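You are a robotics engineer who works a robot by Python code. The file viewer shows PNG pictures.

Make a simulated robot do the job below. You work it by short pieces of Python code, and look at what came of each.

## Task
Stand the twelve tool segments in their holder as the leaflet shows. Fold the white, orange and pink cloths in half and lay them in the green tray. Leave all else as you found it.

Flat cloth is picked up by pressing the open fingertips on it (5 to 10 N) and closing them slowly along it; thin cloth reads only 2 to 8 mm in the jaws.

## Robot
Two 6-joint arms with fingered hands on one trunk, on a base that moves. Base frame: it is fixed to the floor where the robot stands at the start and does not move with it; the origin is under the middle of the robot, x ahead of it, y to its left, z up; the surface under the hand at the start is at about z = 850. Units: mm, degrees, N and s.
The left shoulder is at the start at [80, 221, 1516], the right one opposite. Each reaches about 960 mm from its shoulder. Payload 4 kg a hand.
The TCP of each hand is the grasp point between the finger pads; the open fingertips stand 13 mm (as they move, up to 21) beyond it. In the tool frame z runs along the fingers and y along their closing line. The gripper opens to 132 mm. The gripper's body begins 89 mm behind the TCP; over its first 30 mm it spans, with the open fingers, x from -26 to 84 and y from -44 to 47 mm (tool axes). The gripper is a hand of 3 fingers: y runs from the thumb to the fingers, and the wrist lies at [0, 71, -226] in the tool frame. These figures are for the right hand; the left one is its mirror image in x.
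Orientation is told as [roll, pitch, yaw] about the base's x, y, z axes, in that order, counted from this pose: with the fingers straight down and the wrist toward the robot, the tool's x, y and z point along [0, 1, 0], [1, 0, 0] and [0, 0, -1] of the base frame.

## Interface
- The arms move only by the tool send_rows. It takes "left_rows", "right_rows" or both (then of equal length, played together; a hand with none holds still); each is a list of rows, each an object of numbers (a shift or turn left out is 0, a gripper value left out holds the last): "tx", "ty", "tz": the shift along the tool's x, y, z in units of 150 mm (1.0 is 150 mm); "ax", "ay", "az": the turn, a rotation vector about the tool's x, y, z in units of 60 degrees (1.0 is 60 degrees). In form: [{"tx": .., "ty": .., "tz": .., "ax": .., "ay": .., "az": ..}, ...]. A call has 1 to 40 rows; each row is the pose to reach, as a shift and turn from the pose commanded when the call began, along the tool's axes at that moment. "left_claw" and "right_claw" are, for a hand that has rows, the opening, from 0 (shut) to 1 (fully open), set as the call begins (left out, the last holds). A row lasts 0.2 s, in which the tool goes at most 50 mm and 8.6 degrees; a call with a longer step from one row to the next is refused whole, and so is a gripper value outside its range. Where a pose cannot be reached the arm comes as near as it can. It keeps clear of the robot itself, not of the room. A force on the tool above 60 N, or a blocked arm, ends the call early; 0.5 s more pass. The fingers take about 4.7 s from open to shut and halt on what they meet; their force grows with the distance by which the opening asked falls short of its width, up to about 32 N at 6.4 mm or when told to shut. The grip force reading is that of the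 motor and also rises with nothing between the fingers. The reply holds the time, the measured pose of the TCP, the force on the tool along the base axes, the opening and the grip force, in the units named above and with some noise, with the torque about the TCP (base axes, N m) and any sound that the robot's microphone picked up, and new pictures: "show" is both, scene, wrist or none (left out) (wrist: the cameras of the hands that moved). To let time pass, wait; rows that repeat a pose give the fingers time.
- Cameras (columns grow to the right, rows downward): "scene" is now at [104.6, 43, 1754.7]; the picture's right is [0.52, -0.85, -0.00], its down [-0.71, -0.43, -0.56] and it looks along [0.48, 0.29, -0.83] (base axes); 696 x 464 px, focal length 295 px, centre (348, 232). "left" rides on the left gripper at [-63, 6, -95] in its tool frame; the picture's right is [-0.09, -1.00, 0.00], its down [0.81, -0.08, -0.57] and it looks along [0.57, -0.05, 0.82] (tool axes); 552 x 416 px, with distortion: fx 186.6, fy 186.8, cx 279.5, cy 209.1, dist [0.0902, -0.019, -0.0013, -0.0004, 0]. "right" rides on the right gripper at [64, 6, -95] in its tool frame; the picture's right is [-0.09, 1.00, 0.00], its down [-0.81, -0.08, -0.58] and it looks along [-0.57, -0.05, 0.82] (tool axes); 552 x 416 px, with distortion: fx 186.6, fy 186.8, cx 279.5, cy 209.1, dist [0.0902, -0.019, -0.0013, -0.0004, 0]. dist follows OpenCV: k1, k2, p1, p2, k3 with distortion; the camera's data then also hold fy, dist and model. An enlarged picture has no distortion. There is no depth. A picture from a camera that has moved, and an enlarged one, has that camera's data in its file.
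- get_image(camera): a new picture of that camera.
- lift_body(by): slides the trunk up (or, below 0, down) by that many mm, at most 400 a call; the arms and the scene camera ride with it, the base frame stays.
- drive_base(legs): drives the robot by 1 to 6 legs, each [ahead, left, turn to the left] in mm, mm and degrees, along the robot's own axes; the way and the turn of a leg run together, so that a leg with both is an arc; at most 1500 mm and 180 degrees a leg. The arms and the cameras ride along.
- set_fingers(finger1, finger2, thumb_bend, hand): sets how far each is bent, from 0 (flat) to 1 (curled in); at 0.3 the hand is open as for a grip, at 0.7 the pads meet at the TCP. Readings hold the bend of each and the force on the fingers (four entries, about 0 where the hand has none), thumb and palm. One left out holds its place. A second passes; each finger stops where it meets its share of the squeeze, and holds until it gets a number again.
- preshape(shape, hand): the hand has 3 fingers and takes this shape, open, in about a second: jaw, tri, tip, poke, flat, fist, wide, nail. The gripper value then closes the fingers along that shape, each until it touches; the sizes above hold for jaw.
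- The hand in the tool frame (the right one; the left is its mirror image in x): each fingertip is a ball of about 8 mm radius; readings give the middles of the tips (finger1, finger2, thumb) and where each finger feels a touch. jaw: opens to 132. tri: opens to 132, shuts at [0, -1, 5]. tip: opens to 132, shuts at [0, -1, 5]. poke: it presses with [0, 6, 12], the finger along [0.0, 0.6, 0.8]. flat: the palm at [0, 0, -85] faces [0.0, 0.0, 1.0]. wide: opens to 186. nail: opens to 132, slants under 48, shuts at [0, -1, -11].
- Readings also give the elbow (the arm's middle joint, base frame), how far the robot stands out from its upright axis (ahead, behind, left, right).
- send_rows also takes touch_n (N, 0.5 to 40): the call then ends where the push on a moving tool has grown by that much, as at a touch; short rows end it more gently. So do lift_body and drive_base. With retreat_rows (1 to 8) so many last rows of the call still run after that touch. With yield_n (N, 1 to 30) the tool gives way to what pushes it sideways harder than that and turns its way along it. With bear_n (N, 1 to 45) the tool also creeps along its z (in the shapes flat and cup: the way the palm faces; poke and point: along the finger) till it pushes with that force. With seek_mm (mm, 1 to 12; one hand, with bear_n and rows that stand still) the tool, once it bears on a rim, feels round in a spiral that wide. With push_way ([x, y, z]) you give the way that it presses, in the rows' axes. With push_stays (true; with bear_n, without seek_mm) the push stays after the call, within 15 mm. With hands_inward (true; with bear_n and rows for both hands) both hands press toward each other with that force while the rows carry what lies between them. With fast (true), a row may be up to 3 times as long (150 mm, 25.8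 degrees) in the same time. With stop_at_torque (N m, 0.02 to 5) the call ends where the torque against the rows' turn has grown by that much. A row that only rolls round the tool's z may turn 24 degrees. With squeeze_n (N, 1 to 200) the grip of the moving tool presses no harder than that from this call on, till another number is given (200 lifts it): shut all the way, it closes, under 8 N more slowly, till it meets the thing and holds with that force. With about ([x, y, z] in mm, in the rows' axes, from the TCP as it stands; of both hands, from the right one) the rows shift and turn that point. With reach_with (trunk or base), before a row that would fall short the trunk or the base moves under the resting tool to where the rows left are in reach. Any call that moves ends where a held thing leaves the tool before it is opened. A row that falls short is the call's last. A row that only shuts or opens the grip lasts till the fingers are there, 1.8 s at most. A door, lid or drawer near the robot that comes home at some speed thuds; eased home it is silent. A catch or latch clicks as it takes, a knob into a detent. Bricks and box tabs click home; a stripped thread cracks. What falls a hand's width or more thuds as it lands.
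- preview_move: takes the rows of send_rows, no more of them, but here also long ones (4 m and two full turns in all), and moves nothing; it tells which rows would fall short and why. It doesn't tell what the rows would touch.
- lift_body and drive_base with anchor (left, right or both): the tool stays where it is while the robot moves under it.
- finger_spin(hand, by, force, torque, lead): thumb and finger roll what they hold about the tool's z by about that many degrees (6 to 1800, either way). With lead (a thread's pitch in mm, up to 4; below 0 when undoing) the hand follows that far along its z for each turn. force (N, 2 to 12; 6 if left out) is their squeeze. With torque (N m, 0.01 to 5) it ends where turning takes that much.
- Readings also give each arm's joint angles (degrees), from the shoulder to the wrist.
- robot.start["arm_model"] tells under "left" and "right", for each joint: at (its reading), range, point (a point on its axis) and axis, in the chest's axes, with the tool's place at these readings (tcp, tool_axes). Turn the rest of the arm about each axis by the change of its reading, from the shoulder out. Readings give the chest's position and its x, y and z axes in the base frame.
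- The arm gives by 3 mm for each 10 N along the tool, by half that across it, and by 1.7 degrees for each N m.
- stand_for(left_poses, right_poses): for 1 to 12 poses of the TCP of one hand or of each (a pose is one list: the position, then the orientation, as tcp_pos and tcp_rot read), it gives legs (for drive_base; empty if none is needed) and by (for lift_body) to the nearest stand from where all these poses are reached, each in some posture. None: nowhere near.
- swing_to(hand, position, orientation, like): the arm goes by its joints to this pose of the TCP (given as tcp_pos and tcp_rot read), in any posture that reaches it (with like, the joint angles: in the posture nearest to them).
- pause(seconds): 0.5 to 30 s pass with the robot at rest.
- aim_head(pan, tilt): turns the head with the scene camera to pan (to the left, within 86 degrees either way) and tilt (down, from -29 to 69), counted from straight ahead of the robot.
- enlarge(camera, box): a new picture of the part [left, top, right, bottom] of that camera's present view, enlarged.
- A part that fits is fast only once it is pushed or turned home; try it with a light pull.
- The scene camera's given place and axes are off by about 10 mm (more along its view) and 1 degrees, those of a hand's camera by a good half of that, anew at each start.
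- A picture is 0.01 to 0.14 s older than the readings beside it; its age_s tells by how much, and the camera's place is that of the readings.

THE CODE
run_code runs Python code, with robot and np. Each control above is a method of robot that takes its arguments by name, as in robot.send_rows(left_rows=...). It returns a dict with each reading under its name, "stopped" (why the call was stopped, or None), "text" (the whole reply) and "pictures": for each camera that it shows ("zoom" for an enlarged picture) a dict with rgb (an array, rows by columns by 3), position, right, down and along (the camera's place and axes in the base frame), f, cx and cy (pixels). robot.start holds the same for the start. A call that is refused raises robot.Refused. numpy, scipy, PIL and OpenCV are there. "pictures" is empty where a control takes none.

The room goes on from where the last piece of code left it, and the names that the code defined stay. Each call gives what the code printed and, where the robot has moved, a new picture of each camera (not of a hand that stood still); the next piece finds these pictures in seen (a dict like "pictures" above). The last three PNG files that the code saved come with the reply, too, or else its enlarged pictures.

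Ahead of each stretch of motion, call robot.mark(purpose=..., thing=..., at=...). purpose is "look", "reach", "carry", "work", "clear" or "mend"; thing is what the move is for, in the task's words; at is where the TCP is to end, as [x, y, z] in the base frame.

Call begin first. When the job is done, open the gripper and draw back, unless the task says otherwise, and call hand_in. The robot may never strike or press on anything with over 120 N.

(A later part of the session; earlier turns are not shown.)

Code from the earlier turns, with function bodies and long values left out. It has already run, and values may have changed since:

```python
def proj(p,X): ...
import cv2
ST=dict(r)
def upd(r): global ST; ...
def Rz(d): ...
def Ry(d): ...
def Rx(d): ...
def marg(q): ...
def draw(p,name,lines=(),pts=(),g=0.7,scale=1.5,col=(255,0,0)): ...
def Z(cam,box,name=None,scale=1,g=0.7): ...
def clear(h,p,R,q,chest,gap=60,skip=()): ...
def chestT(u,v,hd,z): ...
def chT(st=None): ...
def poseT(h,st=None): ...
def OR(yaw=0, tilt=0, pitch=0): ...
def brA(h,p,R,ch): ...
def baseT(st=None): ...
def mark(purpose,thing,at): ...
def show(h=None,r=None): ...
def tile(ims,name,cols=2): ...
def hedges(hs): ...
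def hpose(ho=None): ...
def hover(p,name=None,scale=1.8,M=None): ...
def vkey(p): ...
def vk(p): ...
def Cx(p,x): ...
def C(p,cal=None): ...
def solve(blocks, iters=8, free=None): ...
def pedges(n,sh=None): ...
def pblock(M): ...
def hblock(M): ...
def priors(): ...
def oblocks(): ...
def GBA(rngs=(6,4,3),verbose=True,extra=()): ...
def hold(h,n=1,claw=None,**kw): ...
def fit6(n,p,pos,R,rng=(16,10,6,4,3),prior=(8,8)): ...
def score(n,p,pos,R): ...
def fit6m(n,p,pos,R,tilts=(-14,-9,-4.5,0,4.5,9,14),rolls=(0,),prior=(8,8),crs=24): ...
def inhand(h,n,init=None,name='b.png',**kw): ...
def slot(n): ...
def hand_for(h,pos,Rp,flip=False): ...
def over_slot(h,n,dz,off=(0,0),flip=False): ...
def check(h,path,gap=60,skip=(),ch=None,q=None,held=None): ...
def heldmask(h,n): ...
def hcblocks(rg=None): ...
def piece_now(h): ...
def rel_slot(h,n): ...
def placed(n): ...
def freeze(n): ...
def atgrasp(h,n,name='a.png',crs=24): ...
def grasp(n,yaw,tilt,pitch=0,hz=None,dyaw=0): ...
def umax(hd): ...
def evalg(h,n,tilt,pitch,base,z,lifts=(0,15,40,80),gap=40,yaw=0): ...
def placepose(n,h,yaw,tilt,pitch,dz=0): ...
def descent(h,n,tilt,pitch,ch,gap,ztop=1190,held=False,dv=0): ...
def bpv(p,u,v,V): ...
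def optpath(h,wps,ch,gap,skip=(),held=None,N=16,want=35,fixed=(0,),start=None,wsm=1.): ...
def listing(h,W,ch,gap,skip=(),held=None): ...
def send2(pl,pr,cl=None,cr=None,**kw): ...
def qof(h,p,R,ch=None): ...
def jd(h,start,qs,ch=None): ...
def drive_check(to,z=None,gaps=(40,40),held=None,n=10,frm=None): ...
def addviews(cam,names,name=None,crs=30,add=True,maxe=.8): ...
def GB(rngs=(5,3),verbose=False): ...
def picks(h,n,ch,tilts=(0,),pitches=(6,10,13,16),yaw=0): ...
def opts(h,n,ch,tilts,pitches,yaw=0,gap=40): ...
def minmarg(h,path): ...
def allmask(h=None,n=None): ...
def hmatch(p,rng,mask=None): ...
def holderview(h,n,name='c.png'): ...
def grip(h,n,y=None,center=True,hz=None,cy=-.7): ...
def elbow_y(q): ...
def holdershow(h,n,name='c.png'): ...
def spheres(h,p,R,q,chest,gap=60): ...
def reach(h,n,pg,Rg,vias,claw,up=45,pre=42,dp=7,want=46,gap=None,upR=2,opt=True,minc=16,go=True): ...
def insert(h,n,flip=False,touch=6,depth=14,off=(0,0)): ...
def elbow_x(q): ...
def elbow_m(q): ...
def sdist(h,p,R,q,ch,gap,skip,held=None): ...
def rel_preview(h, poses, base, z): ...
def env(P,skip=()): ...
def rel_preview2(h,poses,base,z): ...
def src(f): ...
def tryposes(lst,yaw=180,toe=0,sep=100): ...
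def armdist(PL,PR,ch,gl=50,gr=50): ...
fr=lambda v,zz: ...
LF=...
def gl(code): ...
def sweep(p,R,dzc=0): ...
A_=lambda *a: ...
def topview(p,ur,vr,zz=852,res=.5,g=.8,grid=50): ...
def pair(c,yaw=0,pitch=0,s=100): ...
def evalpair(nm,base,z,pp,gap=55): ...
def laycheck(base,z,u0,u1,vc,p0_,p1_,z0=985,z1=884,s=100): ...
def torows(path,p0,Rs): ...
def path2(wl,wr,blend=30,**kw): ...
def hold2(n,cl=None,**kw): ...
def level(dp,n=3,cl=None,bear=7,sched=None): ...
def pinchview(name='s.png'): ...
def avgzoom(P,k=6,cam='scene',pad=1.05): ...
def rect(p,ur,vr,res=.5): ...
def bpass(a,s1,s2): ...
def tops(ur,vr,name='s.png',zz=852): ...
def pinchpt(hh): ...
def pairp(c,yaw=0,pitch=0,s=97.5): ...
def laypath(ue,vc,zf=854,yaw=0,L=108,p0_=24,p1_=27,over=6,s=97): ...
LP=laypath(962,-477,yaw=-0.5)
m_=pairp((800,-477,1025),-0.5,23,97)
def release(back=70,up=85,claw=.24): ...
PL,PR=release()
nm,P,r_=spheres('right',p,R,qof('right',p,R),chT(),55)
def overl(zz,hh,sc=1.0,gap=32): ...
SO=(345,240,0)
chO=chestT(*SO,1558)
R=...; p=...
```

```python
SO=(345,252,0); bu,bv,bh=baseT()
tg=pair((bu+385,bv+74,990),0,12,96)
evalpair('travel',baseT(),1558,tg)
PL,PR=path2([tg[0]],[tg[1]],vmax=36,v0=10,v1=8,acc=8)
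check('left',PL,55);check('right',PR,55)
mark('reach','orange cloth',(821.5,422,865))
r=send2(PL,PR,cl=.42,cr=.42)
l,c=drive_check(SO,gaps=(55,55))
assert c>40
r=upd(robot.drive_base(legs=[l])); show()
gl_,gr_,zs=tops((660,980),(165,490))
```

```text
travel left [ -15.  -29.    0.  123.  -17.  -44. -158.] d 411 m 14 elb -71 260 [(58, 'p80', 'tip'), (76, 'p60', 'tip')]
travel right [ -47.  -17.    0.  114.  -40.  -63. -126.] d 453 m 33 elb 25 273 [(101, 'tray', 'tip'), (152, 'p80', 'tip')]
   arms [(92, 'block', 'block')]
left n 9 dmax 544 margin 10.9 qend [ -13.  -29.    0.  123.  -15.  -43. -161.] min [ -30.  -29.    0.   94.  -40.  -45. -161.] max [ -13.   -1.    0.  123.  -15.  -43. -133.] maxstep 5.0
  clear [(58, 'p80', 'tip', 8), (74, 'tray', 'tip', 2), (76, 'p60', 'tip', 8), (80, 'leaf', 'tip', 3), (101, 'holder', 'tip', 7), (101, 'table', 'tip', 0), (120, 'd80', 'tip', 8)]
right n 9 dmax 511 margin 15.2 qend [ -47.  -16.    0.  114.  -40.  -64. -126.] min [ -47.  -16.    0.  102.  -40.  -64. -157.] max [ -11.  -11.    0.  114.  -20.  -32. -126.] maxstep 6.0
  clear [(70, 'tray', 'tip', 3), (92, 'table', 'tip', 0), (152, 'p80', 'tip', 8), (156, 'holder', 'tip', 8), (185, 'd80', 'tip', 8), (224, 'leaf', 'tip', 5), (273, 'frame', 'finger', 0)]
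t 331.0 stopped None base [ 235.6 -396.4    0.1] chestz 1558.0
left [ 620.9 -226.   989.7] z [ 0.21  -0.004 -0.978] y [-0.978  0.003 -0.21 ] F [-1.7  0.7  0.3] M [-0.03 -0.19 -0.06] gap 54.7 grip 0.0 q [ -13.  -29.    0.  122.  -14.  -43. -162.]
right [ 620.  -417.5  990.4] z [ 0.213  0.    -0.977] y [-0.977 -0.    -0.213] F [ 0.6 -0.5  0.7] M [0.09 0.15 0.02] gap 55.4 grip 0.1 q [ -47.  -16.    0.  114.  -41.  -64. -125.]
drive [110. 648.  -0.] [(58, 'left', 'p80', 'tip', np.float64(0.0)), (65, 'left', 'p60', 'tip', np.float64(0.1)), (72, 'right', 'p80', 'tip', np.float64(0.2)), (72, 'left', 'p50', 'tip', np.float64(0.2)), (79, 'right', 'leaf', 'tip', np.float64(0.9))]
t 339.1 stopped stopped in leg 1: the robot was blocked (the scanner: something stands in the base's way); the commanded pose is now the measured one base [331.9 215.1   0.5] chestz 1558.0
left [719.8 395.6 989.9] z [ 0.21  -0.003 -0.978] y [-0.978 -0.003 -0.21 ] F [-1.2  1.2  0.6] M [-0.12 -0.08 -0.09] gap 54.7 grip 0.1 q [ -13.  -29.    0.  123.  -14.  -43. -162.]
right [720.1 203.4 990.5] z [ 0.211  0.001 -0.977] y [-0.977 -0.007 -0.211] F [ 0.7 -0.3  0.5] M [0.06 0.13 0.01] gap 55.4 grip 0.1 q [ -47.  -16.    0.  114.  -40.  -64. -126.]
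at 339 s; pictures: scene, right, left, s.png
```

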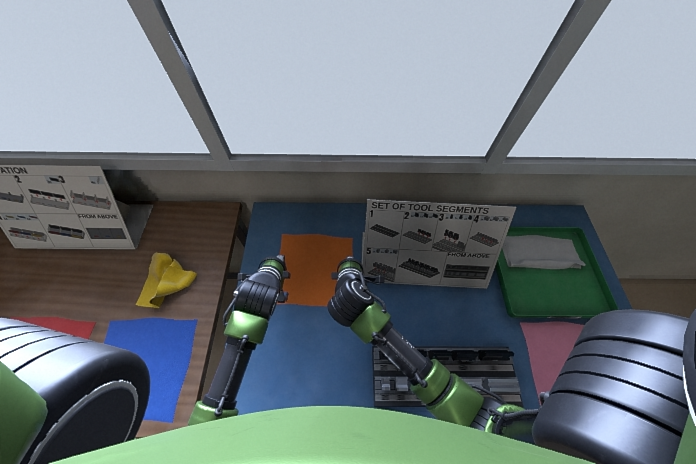

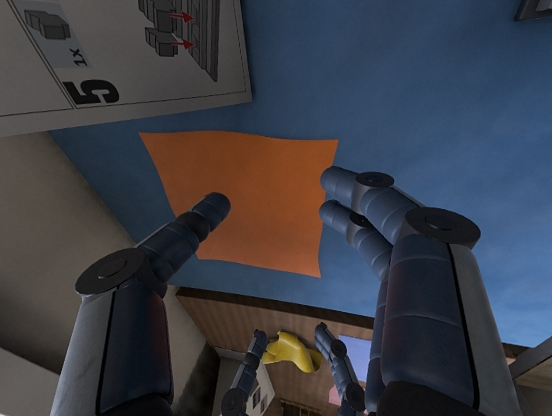

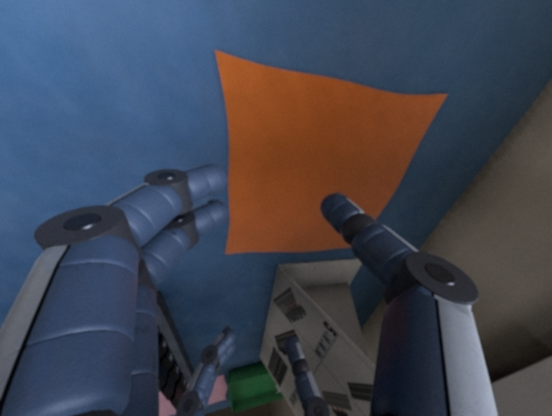

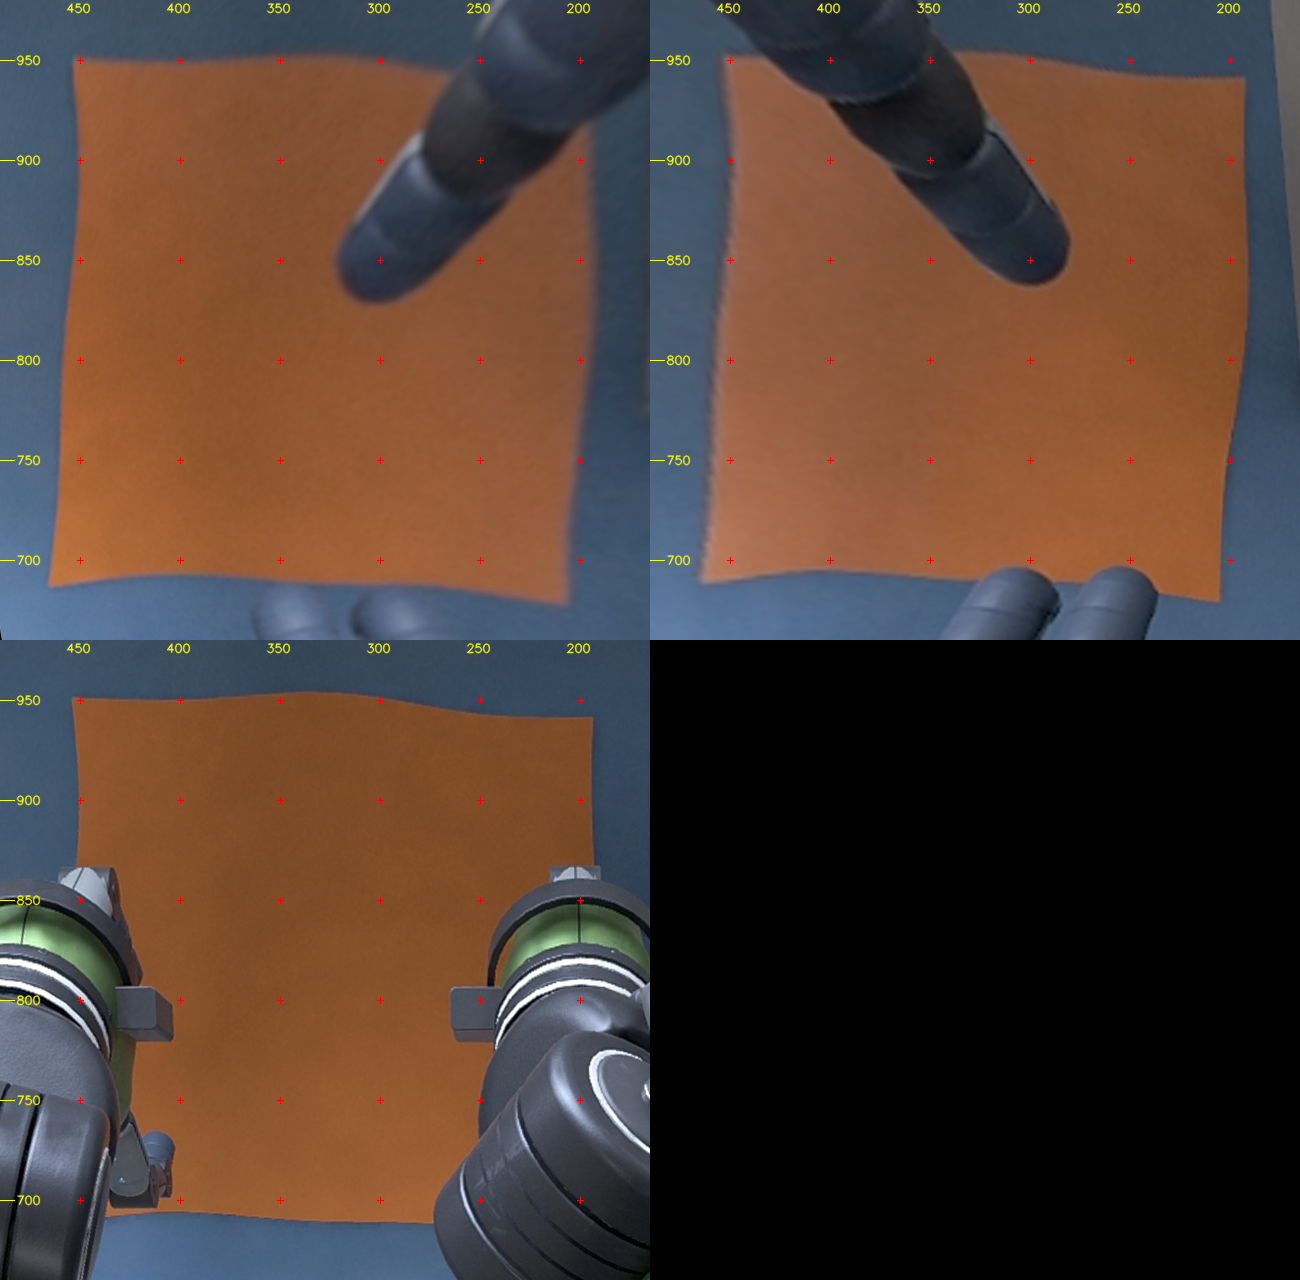

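```python
ch=chT(); print(ch[0], ST['left_joint angles'], qof('left',*poseT('left')).round(1))
for vv in (422,414,406):
  for yw in (-2.3,1,3,5):
    out=[]
    for tl_ in (-3,0,3):
        p=np.array([821.5,vv,864.5]); R=Rx(tl_)@Rz(yw)@Ry(.4)@OR(180); q,d=brA('left',p,R,ch); out.append(round(q[6],1))
    print(vv,yw,out)
for b_ in ((213,241,0),(260,241,0),(150,270,0),(60,330,0)):
    out=[]
    for yw in (-2.3,1,3):
        p=np.array([821.5,420,864.5]); R=Rz(yw)@Ry(.4)@OR(180); q,d=brA('left',p,R,chestT(*b_,1558)); out.append((round(q[6],1),round(d)))
    print(b_,out)
```

```text
[ 339.54157056  215.51935515 1557.99601931] [-12.7, -28.7, 0.0, 122.6, -14.0, -43.2, -161.9] [ -12.6  -28.8    0.   122.6  -14.   -43.1 -162. ]
422 -2.3 [np.float64(176.0), np.float64(179.6), np.float64(-176.7)]
422 1 [np.float64(-178.1), np.float64(-174.5), np.float64(-170.9)]
422 3 [np.float64(-174.5), np.float64(-170.9), np.float64(-167.4)]
422 5 [np.float64(-171.0), np.float64(-167.4), np.float64(-163.9)]
414 -2.3 [np.float64(178.0), np.float64(-178.4), np.float64(-174.8)]
414 1 [np.float64(-176.1), np.float64(-172.5), np.float64(-168.9)]
414 3 [np.float64(-172.5), np.float64(-168.9), np.float64(-165.5)]
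414 5 [np.float64(-169.0), np.float64(-165.4), np.float64(-162.0)]
406 -2.3 [np.float64(180.0), np.float64(-176.4), np.float64(-172.8)]
406 1 [np.float64(-174.1), np.float64(-170.5), np.float64(-167.0)]
406 3 [np.float64(-170.5), np.float64(-167.0), np.float64(-163.6)]
406 5 [np.float64(-167.0), np.float64(-163.5), np.float64(-160.2)]
(213, 241, 0) [(np.float64(-175.8), 655), (np.float64(-169.8), 655), (np.float64(-166.1), 655)]
(260, 241, 0) [(np.float64(-175.2), 623), (np.float64(-169.3), 623), (np.float64(-165.8), 623)]
(150, 270, 0) [(np.float64(-170.1), 703), (np.float64(-163.0), 703), (np.float64(-158.8), 703)]
(60, 330, 0) [(np.float64(-156.6), 779), (np.float64(-148.6), 780), (np.float64(-144.1), 780)]
at 339 s; pictures: none, as the robot has not moved
```

```python
tl=(np.array([820.5,415,866.0]),Rx(2)@Rz(2.5)@Ry(.5)@OR(180)); tr=(np.array([812.4,229,865.6]),Rz(-2.3)@Ry(.45)@OR(180))
f=lambda t_:[(t_[0]+[-8,0,32],Ry(-4)@t_[1]),(t_[0]+[0,0,3],t_[1])]
PL,PR=path2(f(tl),f(tr),blend=25,vmax=30,v0=8,v1=3,acc=5)
PL+=[tl]; PR+=[tr]
check('left',PL,55);check('right',PR,55); print(minmarg('left',PL))
assert minmarg('left',PL)>2.5
mark('reach','orange cloth',tl[0]); r=send2(PL,PR)
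r=hold2(2,bear_n=7)
gl_,gr_,zs=tops((660,980),(150,490))
```

```text
left n 11 dmax 578 margin 4.1 qend [  -6.   -4.    0.   86.  -10.  -43. -168.] min [ -12.  -27.    0.   86.  -13.  -44. -168.] max [  -6.   -4.    0.  121.  -10.  -43. -163.] maxstep 6.0
  clear [(2, 'table', 'tip', 10), (200, 'leaf', 'block', 9), (213, 'frame', 'body', 9), (219, 'wall', 'finger', 9), (232, 'stand', 'finger', 10), (288, 'holder', 'tip', 0)]
right n 11 dmax 617 margin 35.3 qend [ -35.    5.    0.   75.  -30.  -51. -129.] min [ -46.  -15.    0.   75.  -40.  -63. -129.] max [ -35.    5.    0.  112.  -30.  -51. -126.] maxstep 6.0
  clear [(1, 'table', 'tip', 10), (10, 'leaf', 'cam', 10), (51, 'stand', 'tip', 9), (160, 'holder', 'tip', 0), (162, 'p20', 'finger', 0), (168, 'p30', 'fore', 10)]
4.071230096672025
t 342.5 stopped None base [331.8 215.2   0.5] chestz 1558.0
left [821.2 415.  866.4] z [-0.01   0.034 -0.999] y [-0.999 -0.044  0.009] F [-2.2  0.8  0. ] M [-0.1  -0.31 -0.01] gap 54.7 grip 0.0 q [  -6.   -4.    0.   86.  -10.  -43. -168.]
right [812.8 228.5 865.7] z [-0.004 -0.002 -1.   ] y [-0.999  0.04   0.003] F [ 0.  -0.1  0.7] M [ 0.03  0.03 -0.02] gap 55.4 grip 0.1 q [ -35.    5.    0.   75.  -31.  -51. -128.]
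t 343.3 stopped None base [331.8 215.2   0.5] chestz 1558.4
left [821.2 414.4 864.8] z [-0.007  0.033 -0.999] y [-0.999 -0.044  0.005] F [-2.9  0.6  9.2] M [-0.07 -0.22 -0.02] gap 55.1 grip 0.0 q [  -6.   -4.    0.   85.  -10.  -42. -168.]
right [812.4 228.7 864.7] z [-0.004 -0.002 -1.   ] y [-0.999  0.038  0.003] F [ 0.1 -0.5  8. ] M [ 0.05  0.12 -0.01] gap 55.8 grip 0.0 q [ -35.    6.    0.   74.  -31.  -51. -128.]
   left tips [[-11.5, 36.4, 6.5], [12.5, 37.0, 4.6], [-0.5, -37.2, 3.8]] ff [0.1, 0.0, 0.0, 0.1, 0.0, 0.0]
   right tips [[12.7, 34.3, 5.1], [-12.6, 34.8, 4.7], [0.2, -37.5, 4.1]] ff [0.1, 0.0, 0.0, 0.1, 0.3, 0.0]
at 343 s; pictures: scene, right, left, s.png
```

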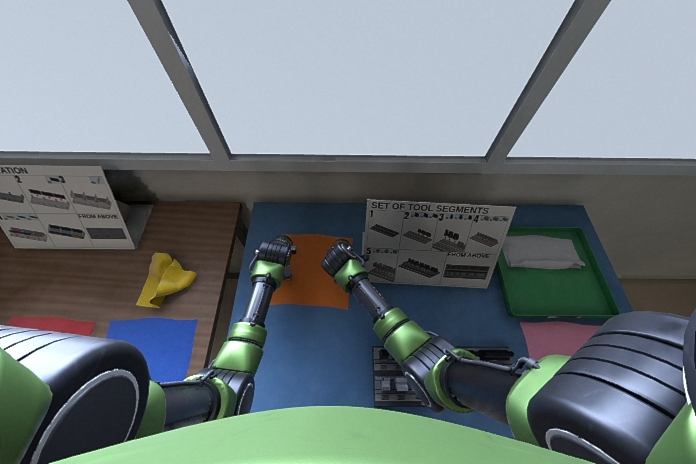

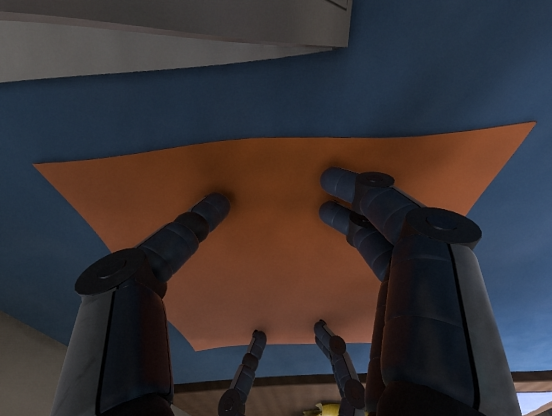

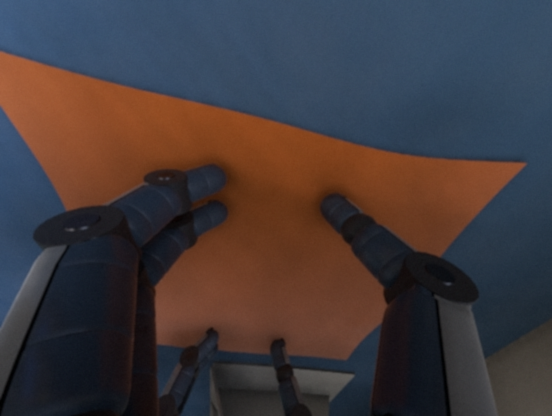

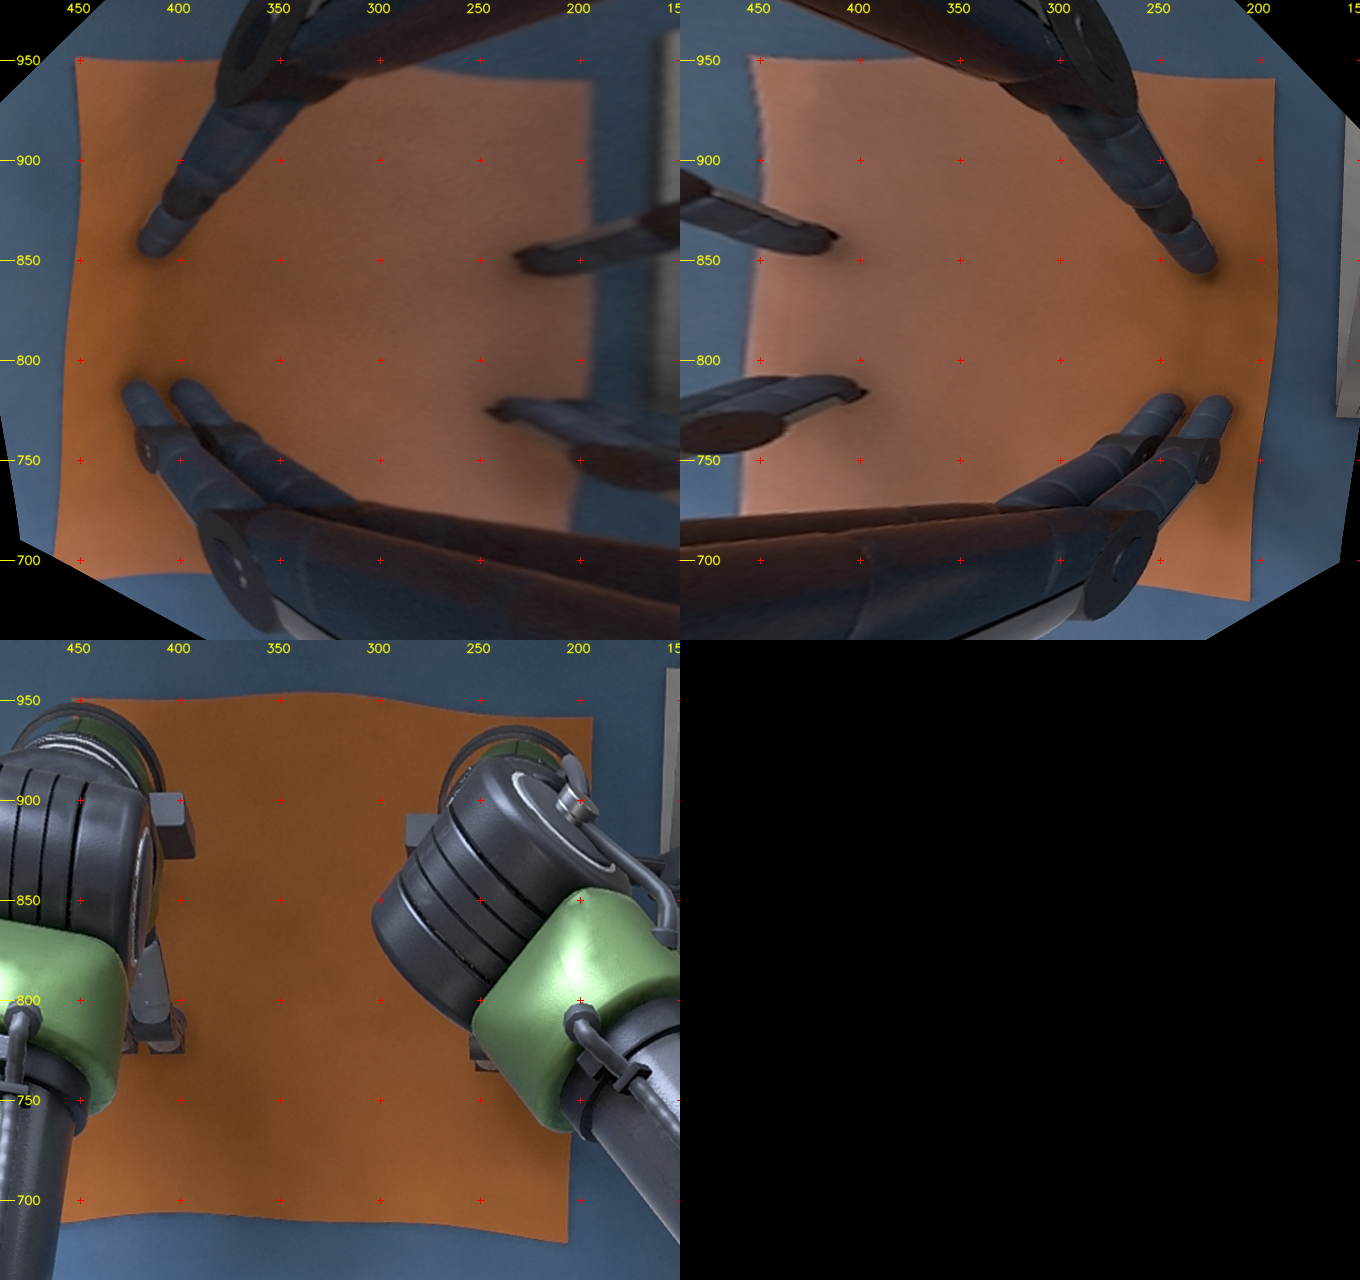

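```python
mark('work','orange cloth',poseT('left')[0])
r=hold2(3,cl=0,bear_n=8)
def pinchview2():
    zrl=Z('right',[230,300,340,383]); zlr=Z('left',[205,300,315,383]); zl=Z('left',[180,110,380,260]); zr=Z('right',[180,115,380,265])
    tile([draw(C(x),None,g=.55,scale=1.25) for x in (zl,zr,zrl,zlr)],'a.png')
pinchview2(); gl_,gr_,zs=tops((660,980),(150,490),'b.png')
```

```text
t 345.4 stopped stopped in row 1 (left hand): the held thing left the tool; the commanded pose is now the measured one base [331.9 215.2   0.5] chestz 1558.0
left [821.4 414.4 864. ] z [-0.01   0.033 -0.999] y [-0.999 -0.044  0.009] F [-1.8  0.1  5.2] M [-0.07 -0.15 -0.03] gap 15.3 grip 0.2 q [  -6.   -4.    0.   85.  -10.  -42. -168.]
right [813.4 229.2 865.7] z [-0.01   0.002 -1.   ] y [-0.999  0.038  0.01 ] F [ 2.  -0.2  2.7] M [-0.02  0.02 -0.02] gap 26.5 grip 0.1 q [ -35.    6.    0.   74.  -30.  -51. -129.]
  >> right_touch: [-, -, [-0.5, -16.1, 15.1]]
   left tips [[-11.5, 5.1, 4.3], [12.3, 17.6, 4.0], [-0.8, -15.8, 2.9]] ff [0.0, 0.0, 0.0, 0.1, 0.0, 0.0]
   right tips [[11.8, 35.1, 5.7], [-12.1, 30.6, 5.9], [-0.6, -12.7, 5.3]] ff [0.0, 0.1, 0.1, 0.1, 2.1, 0.0]
at 347 s; pictures: scene, right, left, a.png, b.png
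```

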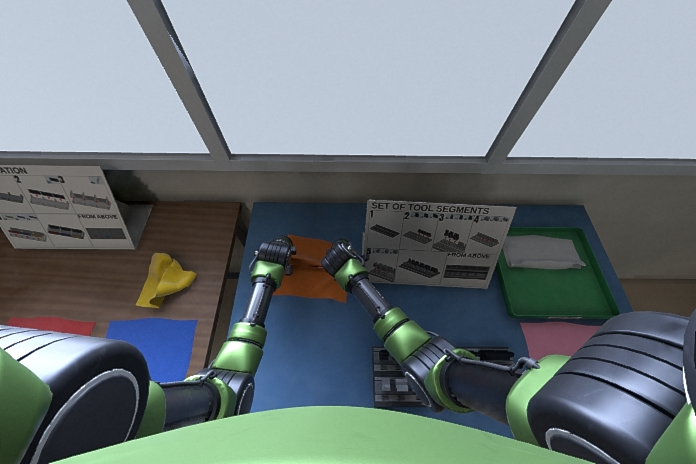

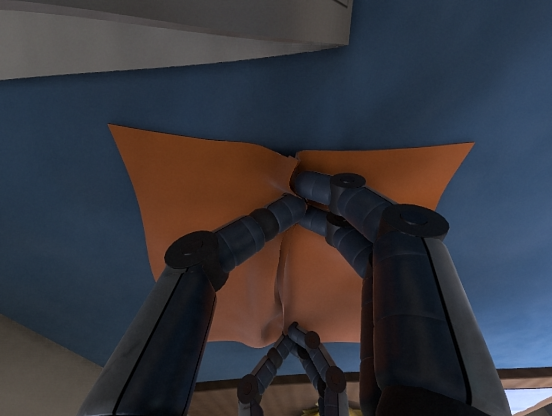

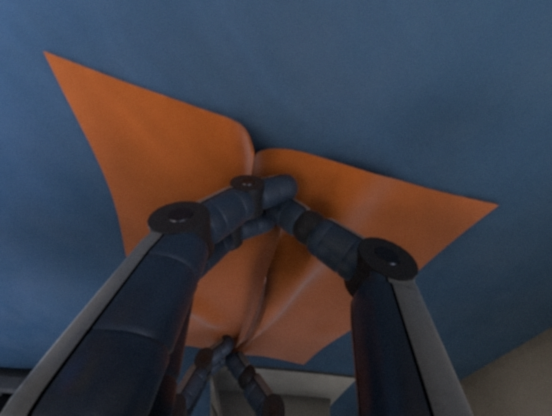

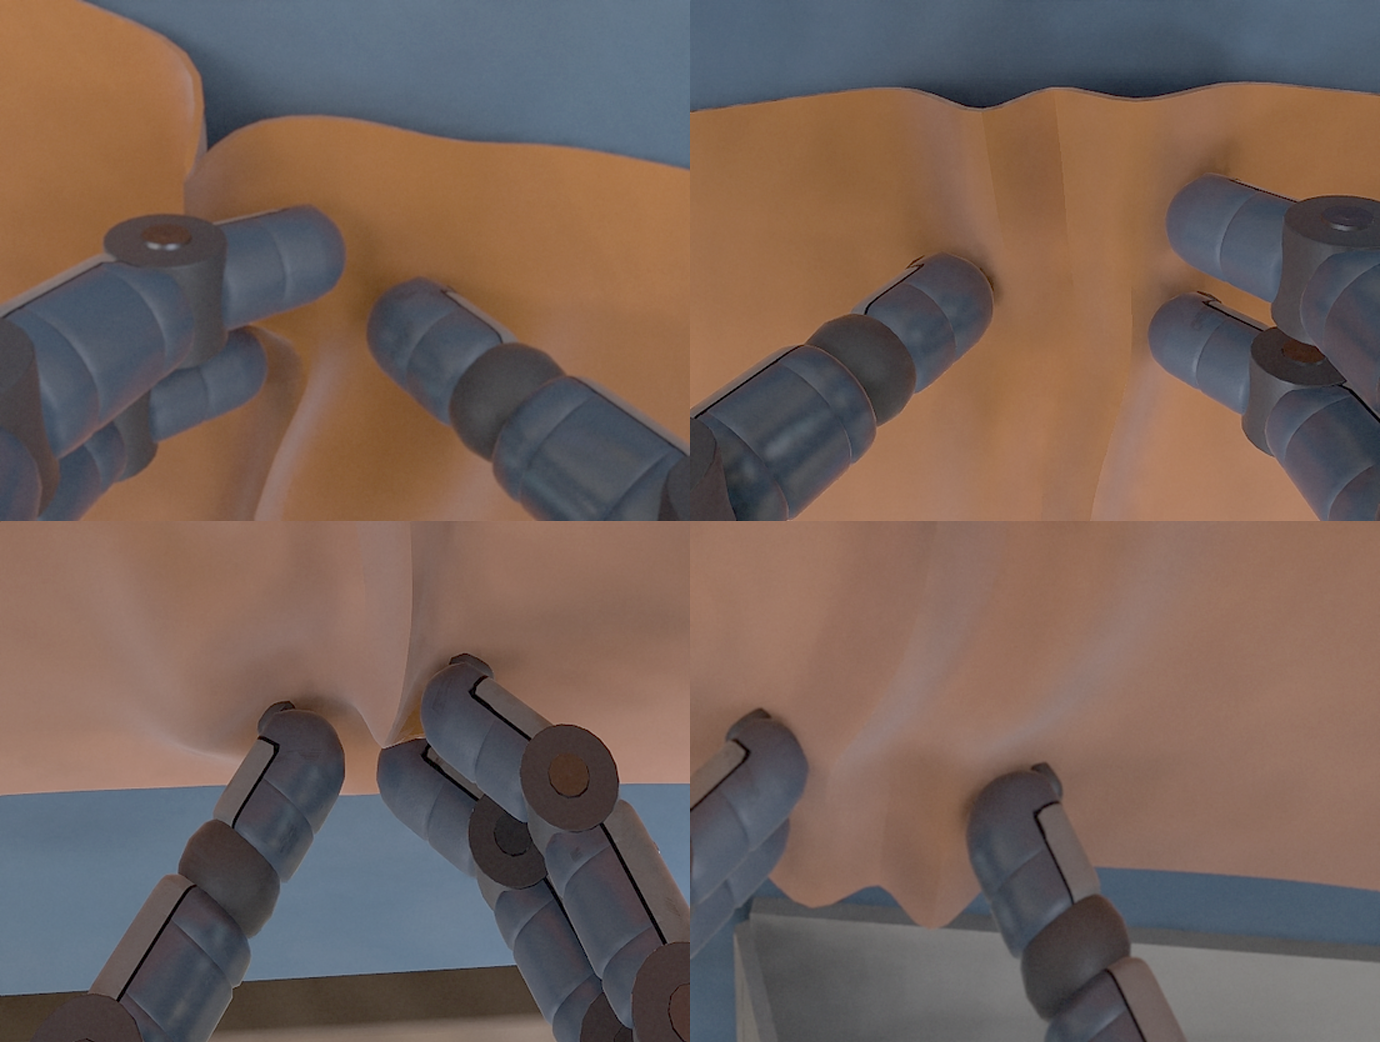

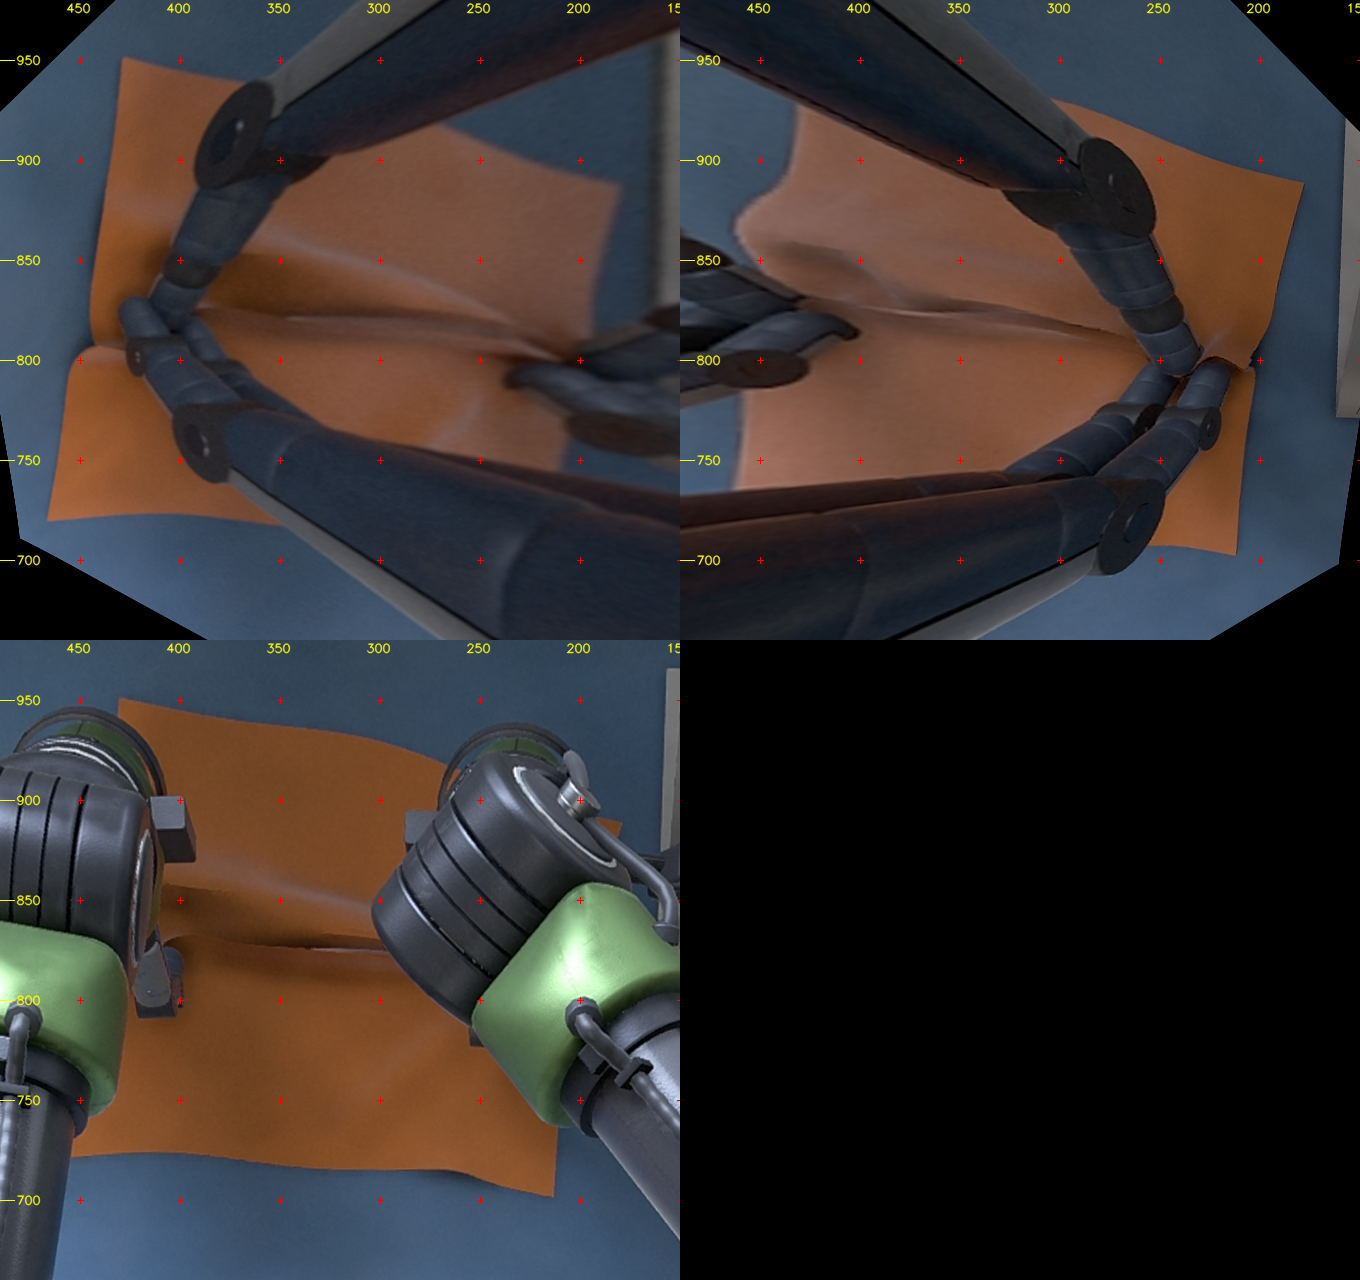

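```python
r=upd(robot.pause(seconds=0.5)); show()
for hh in ('left','right'): print(hh,r[hh+'_fingertips'],r[hh+'_bend'])
pinchview2()
zl=Z('left',[20,30,520,330]); zr=Z('right',[80,90,500,330]); draw(C(zl),'b.png',g=.55,scale=2.3); draw(C(zr),'c.png',g=.5,scale=2.3)
```

```text
t 350.4 stopped None base [331.8 215.2   0.5] chestz 1558.1
left [820.3 414.7 862.8] z [-0.014  0.033 -0.999] y [-0.999 -0.044  0.012] F [-2.7  0.3  3.5] M [-0.14 -0.12 -0.05] gap 1.4 grip 32.3 q [  -6.   -4.    0.   85.  -10.  -42. -168.]
right [812.7 229.3 865. ] z [-0.012  0.    -1.   ] y [-0.999  0.038  0.012] F [ 0.8 -0.   1.3] M [ 0.09  0.08 -0.01] gap 8.8 grip 31.9 q [ -35.    6.    0.   74.  -30.  -51. -129.]
left [[-12.5, -5.4, 2.6], [12.2, 5.2, 3.5], [0.0, -2.1, -2.1]] [0.76, 0.72, 0.82]
right [[12.3, 20.6, 2.3], [-12.1, 19.4, 4.4], [-0.4, 9.5, -2.3]] [0.63, 0.63, 0.72]
at 351 s; pictures: scene, left, a.png, b.png, c.png
```

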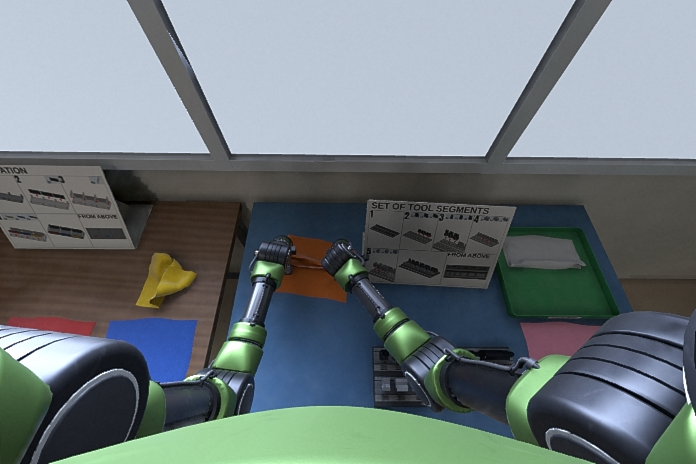

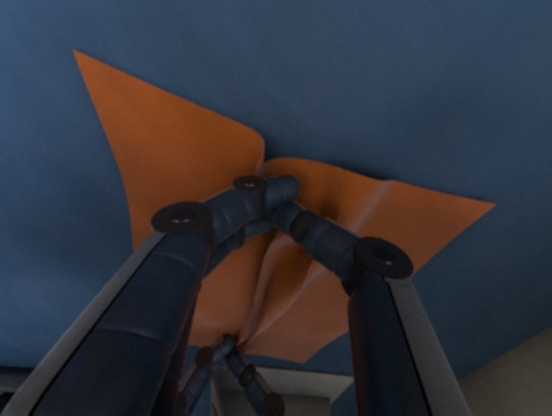

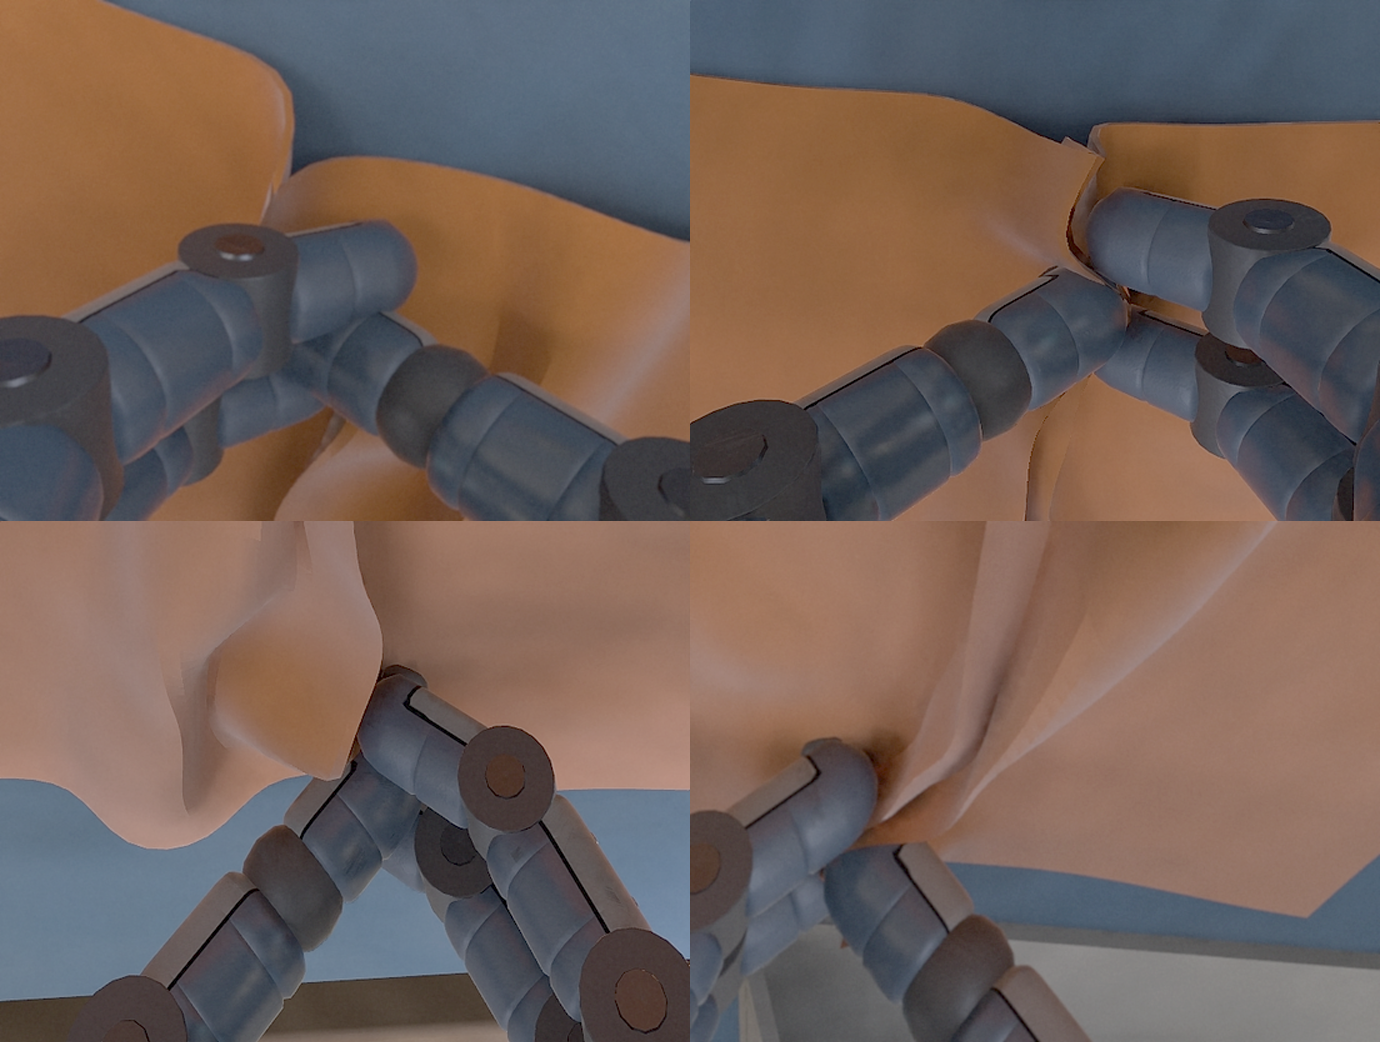

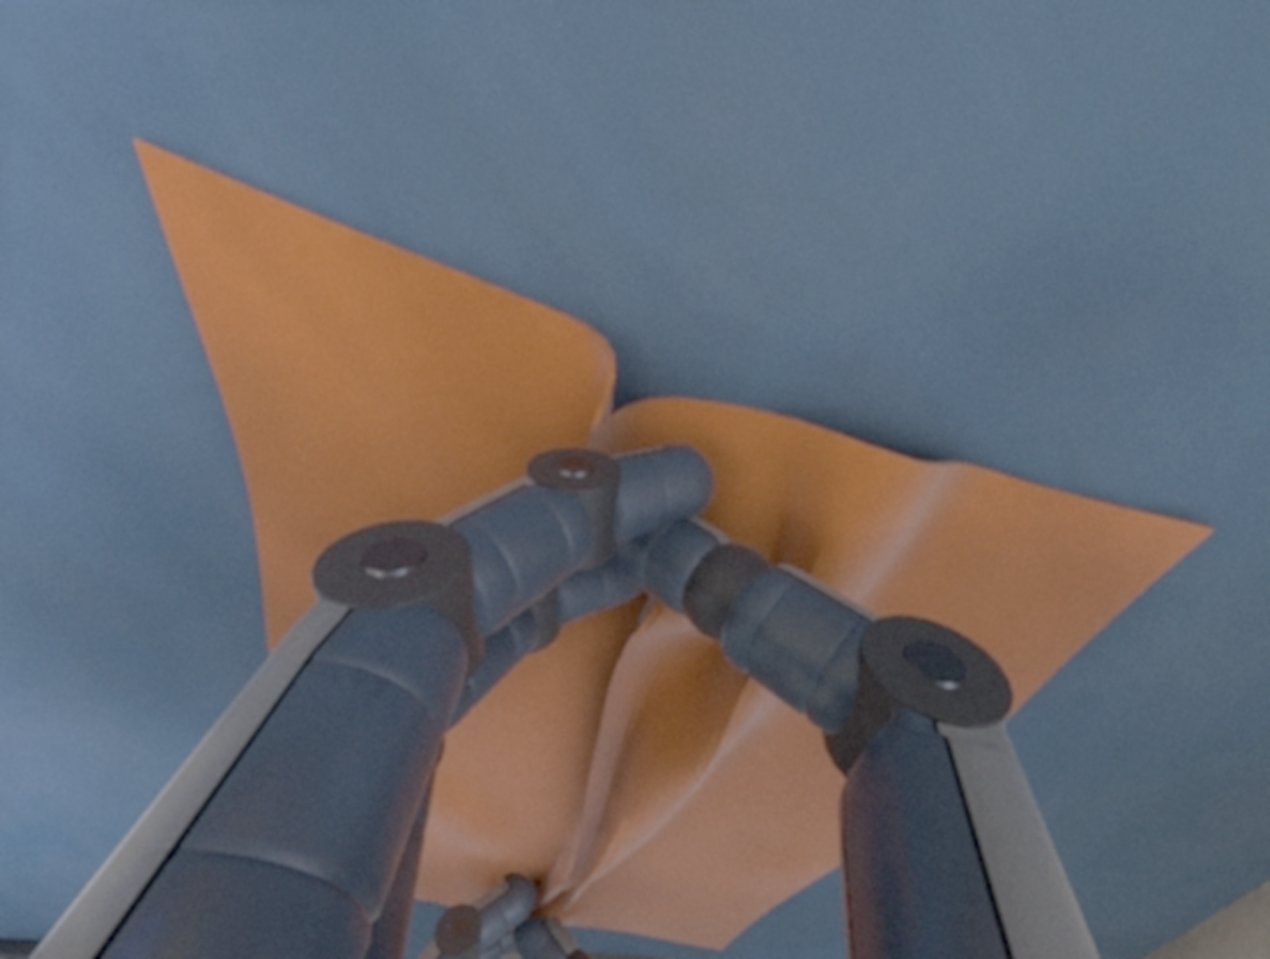

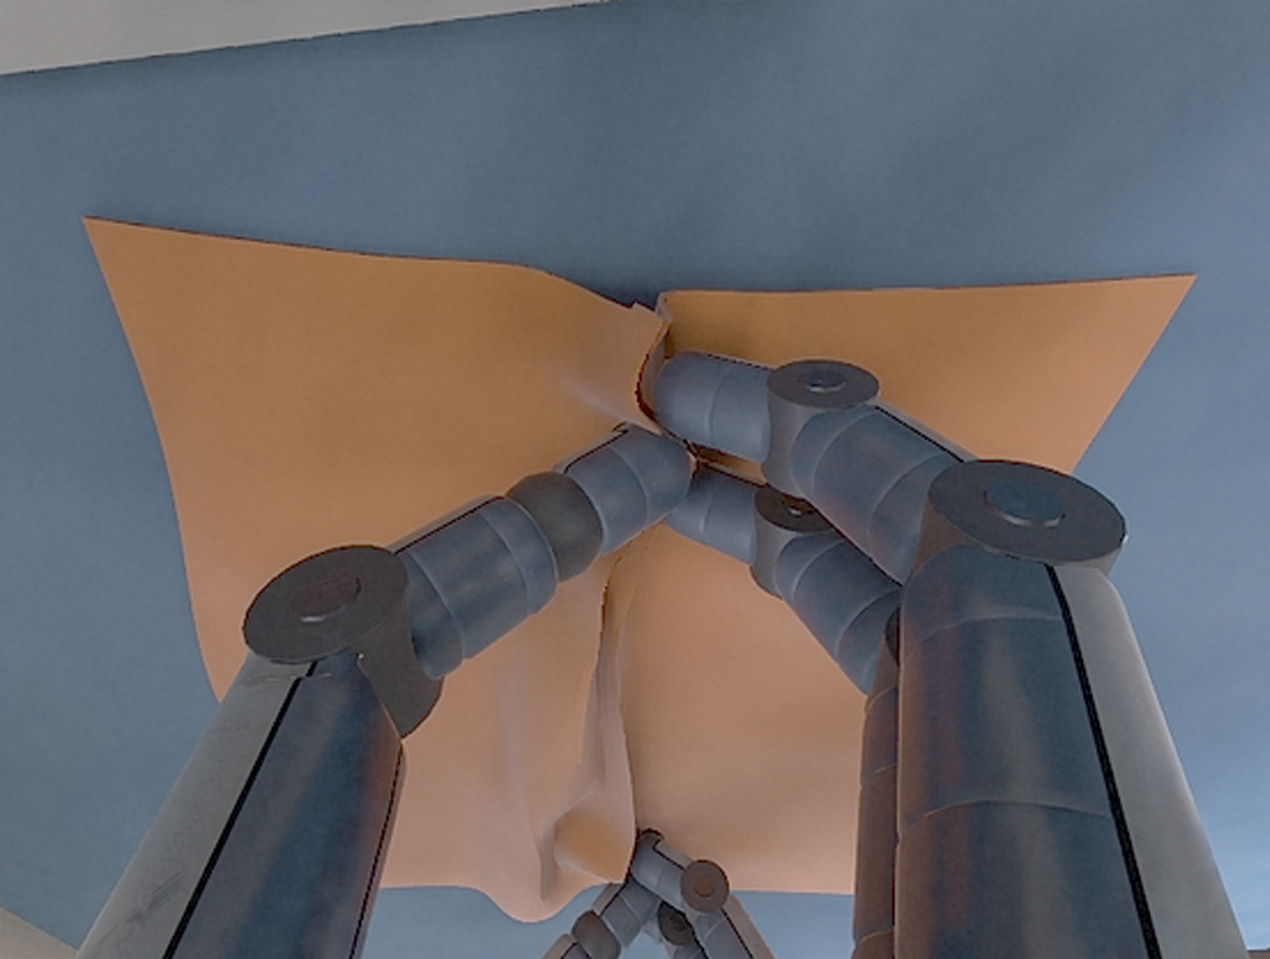

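```python
gl_,gr_,zs=tops((660,980),(150,490),'b.png')
ch=chT()
for p_,yw in (((760,425),3),((720,410),4),((670,392),5),((785,405),4),((785,415),5)):
    p=np.array([*p_,865.]); R=Rz(yw)@Ry(.4)@OR(180); q,d=brA('left',p,R,ch); print(p_,yw,q.round(),round(marg(q)),armdist([(p,R)],[poseT('right')],ch))
```

```text
(760, 425) 3 [  -4.  -14.    0.   94.   -6.  -41. -171.] 1 [(96, 'wrist', 'wrist')]
(720, 410) 4 [  -8.  -19.    0.   99.  -11.  -41. -162.] 10 [(98, 'wrist', 'wrist')]
(670, 392) 5 [ -16.  -26.    0.  103.  -20.  -41. -149.] 23 [(105, 'block', 'wrist')]
(785, 405) 4 [  -8.  -10.    0.   91.  -10.  -42. -164.] 8 [(71, 'wrist', 'wrist')]
(785, 415) 5 [  -6.  -10.    0.   91.  -10.  -42. -165.] 7 [(79, 'wrist', 'wrist')]
at 351 s; pictures: b.png
```

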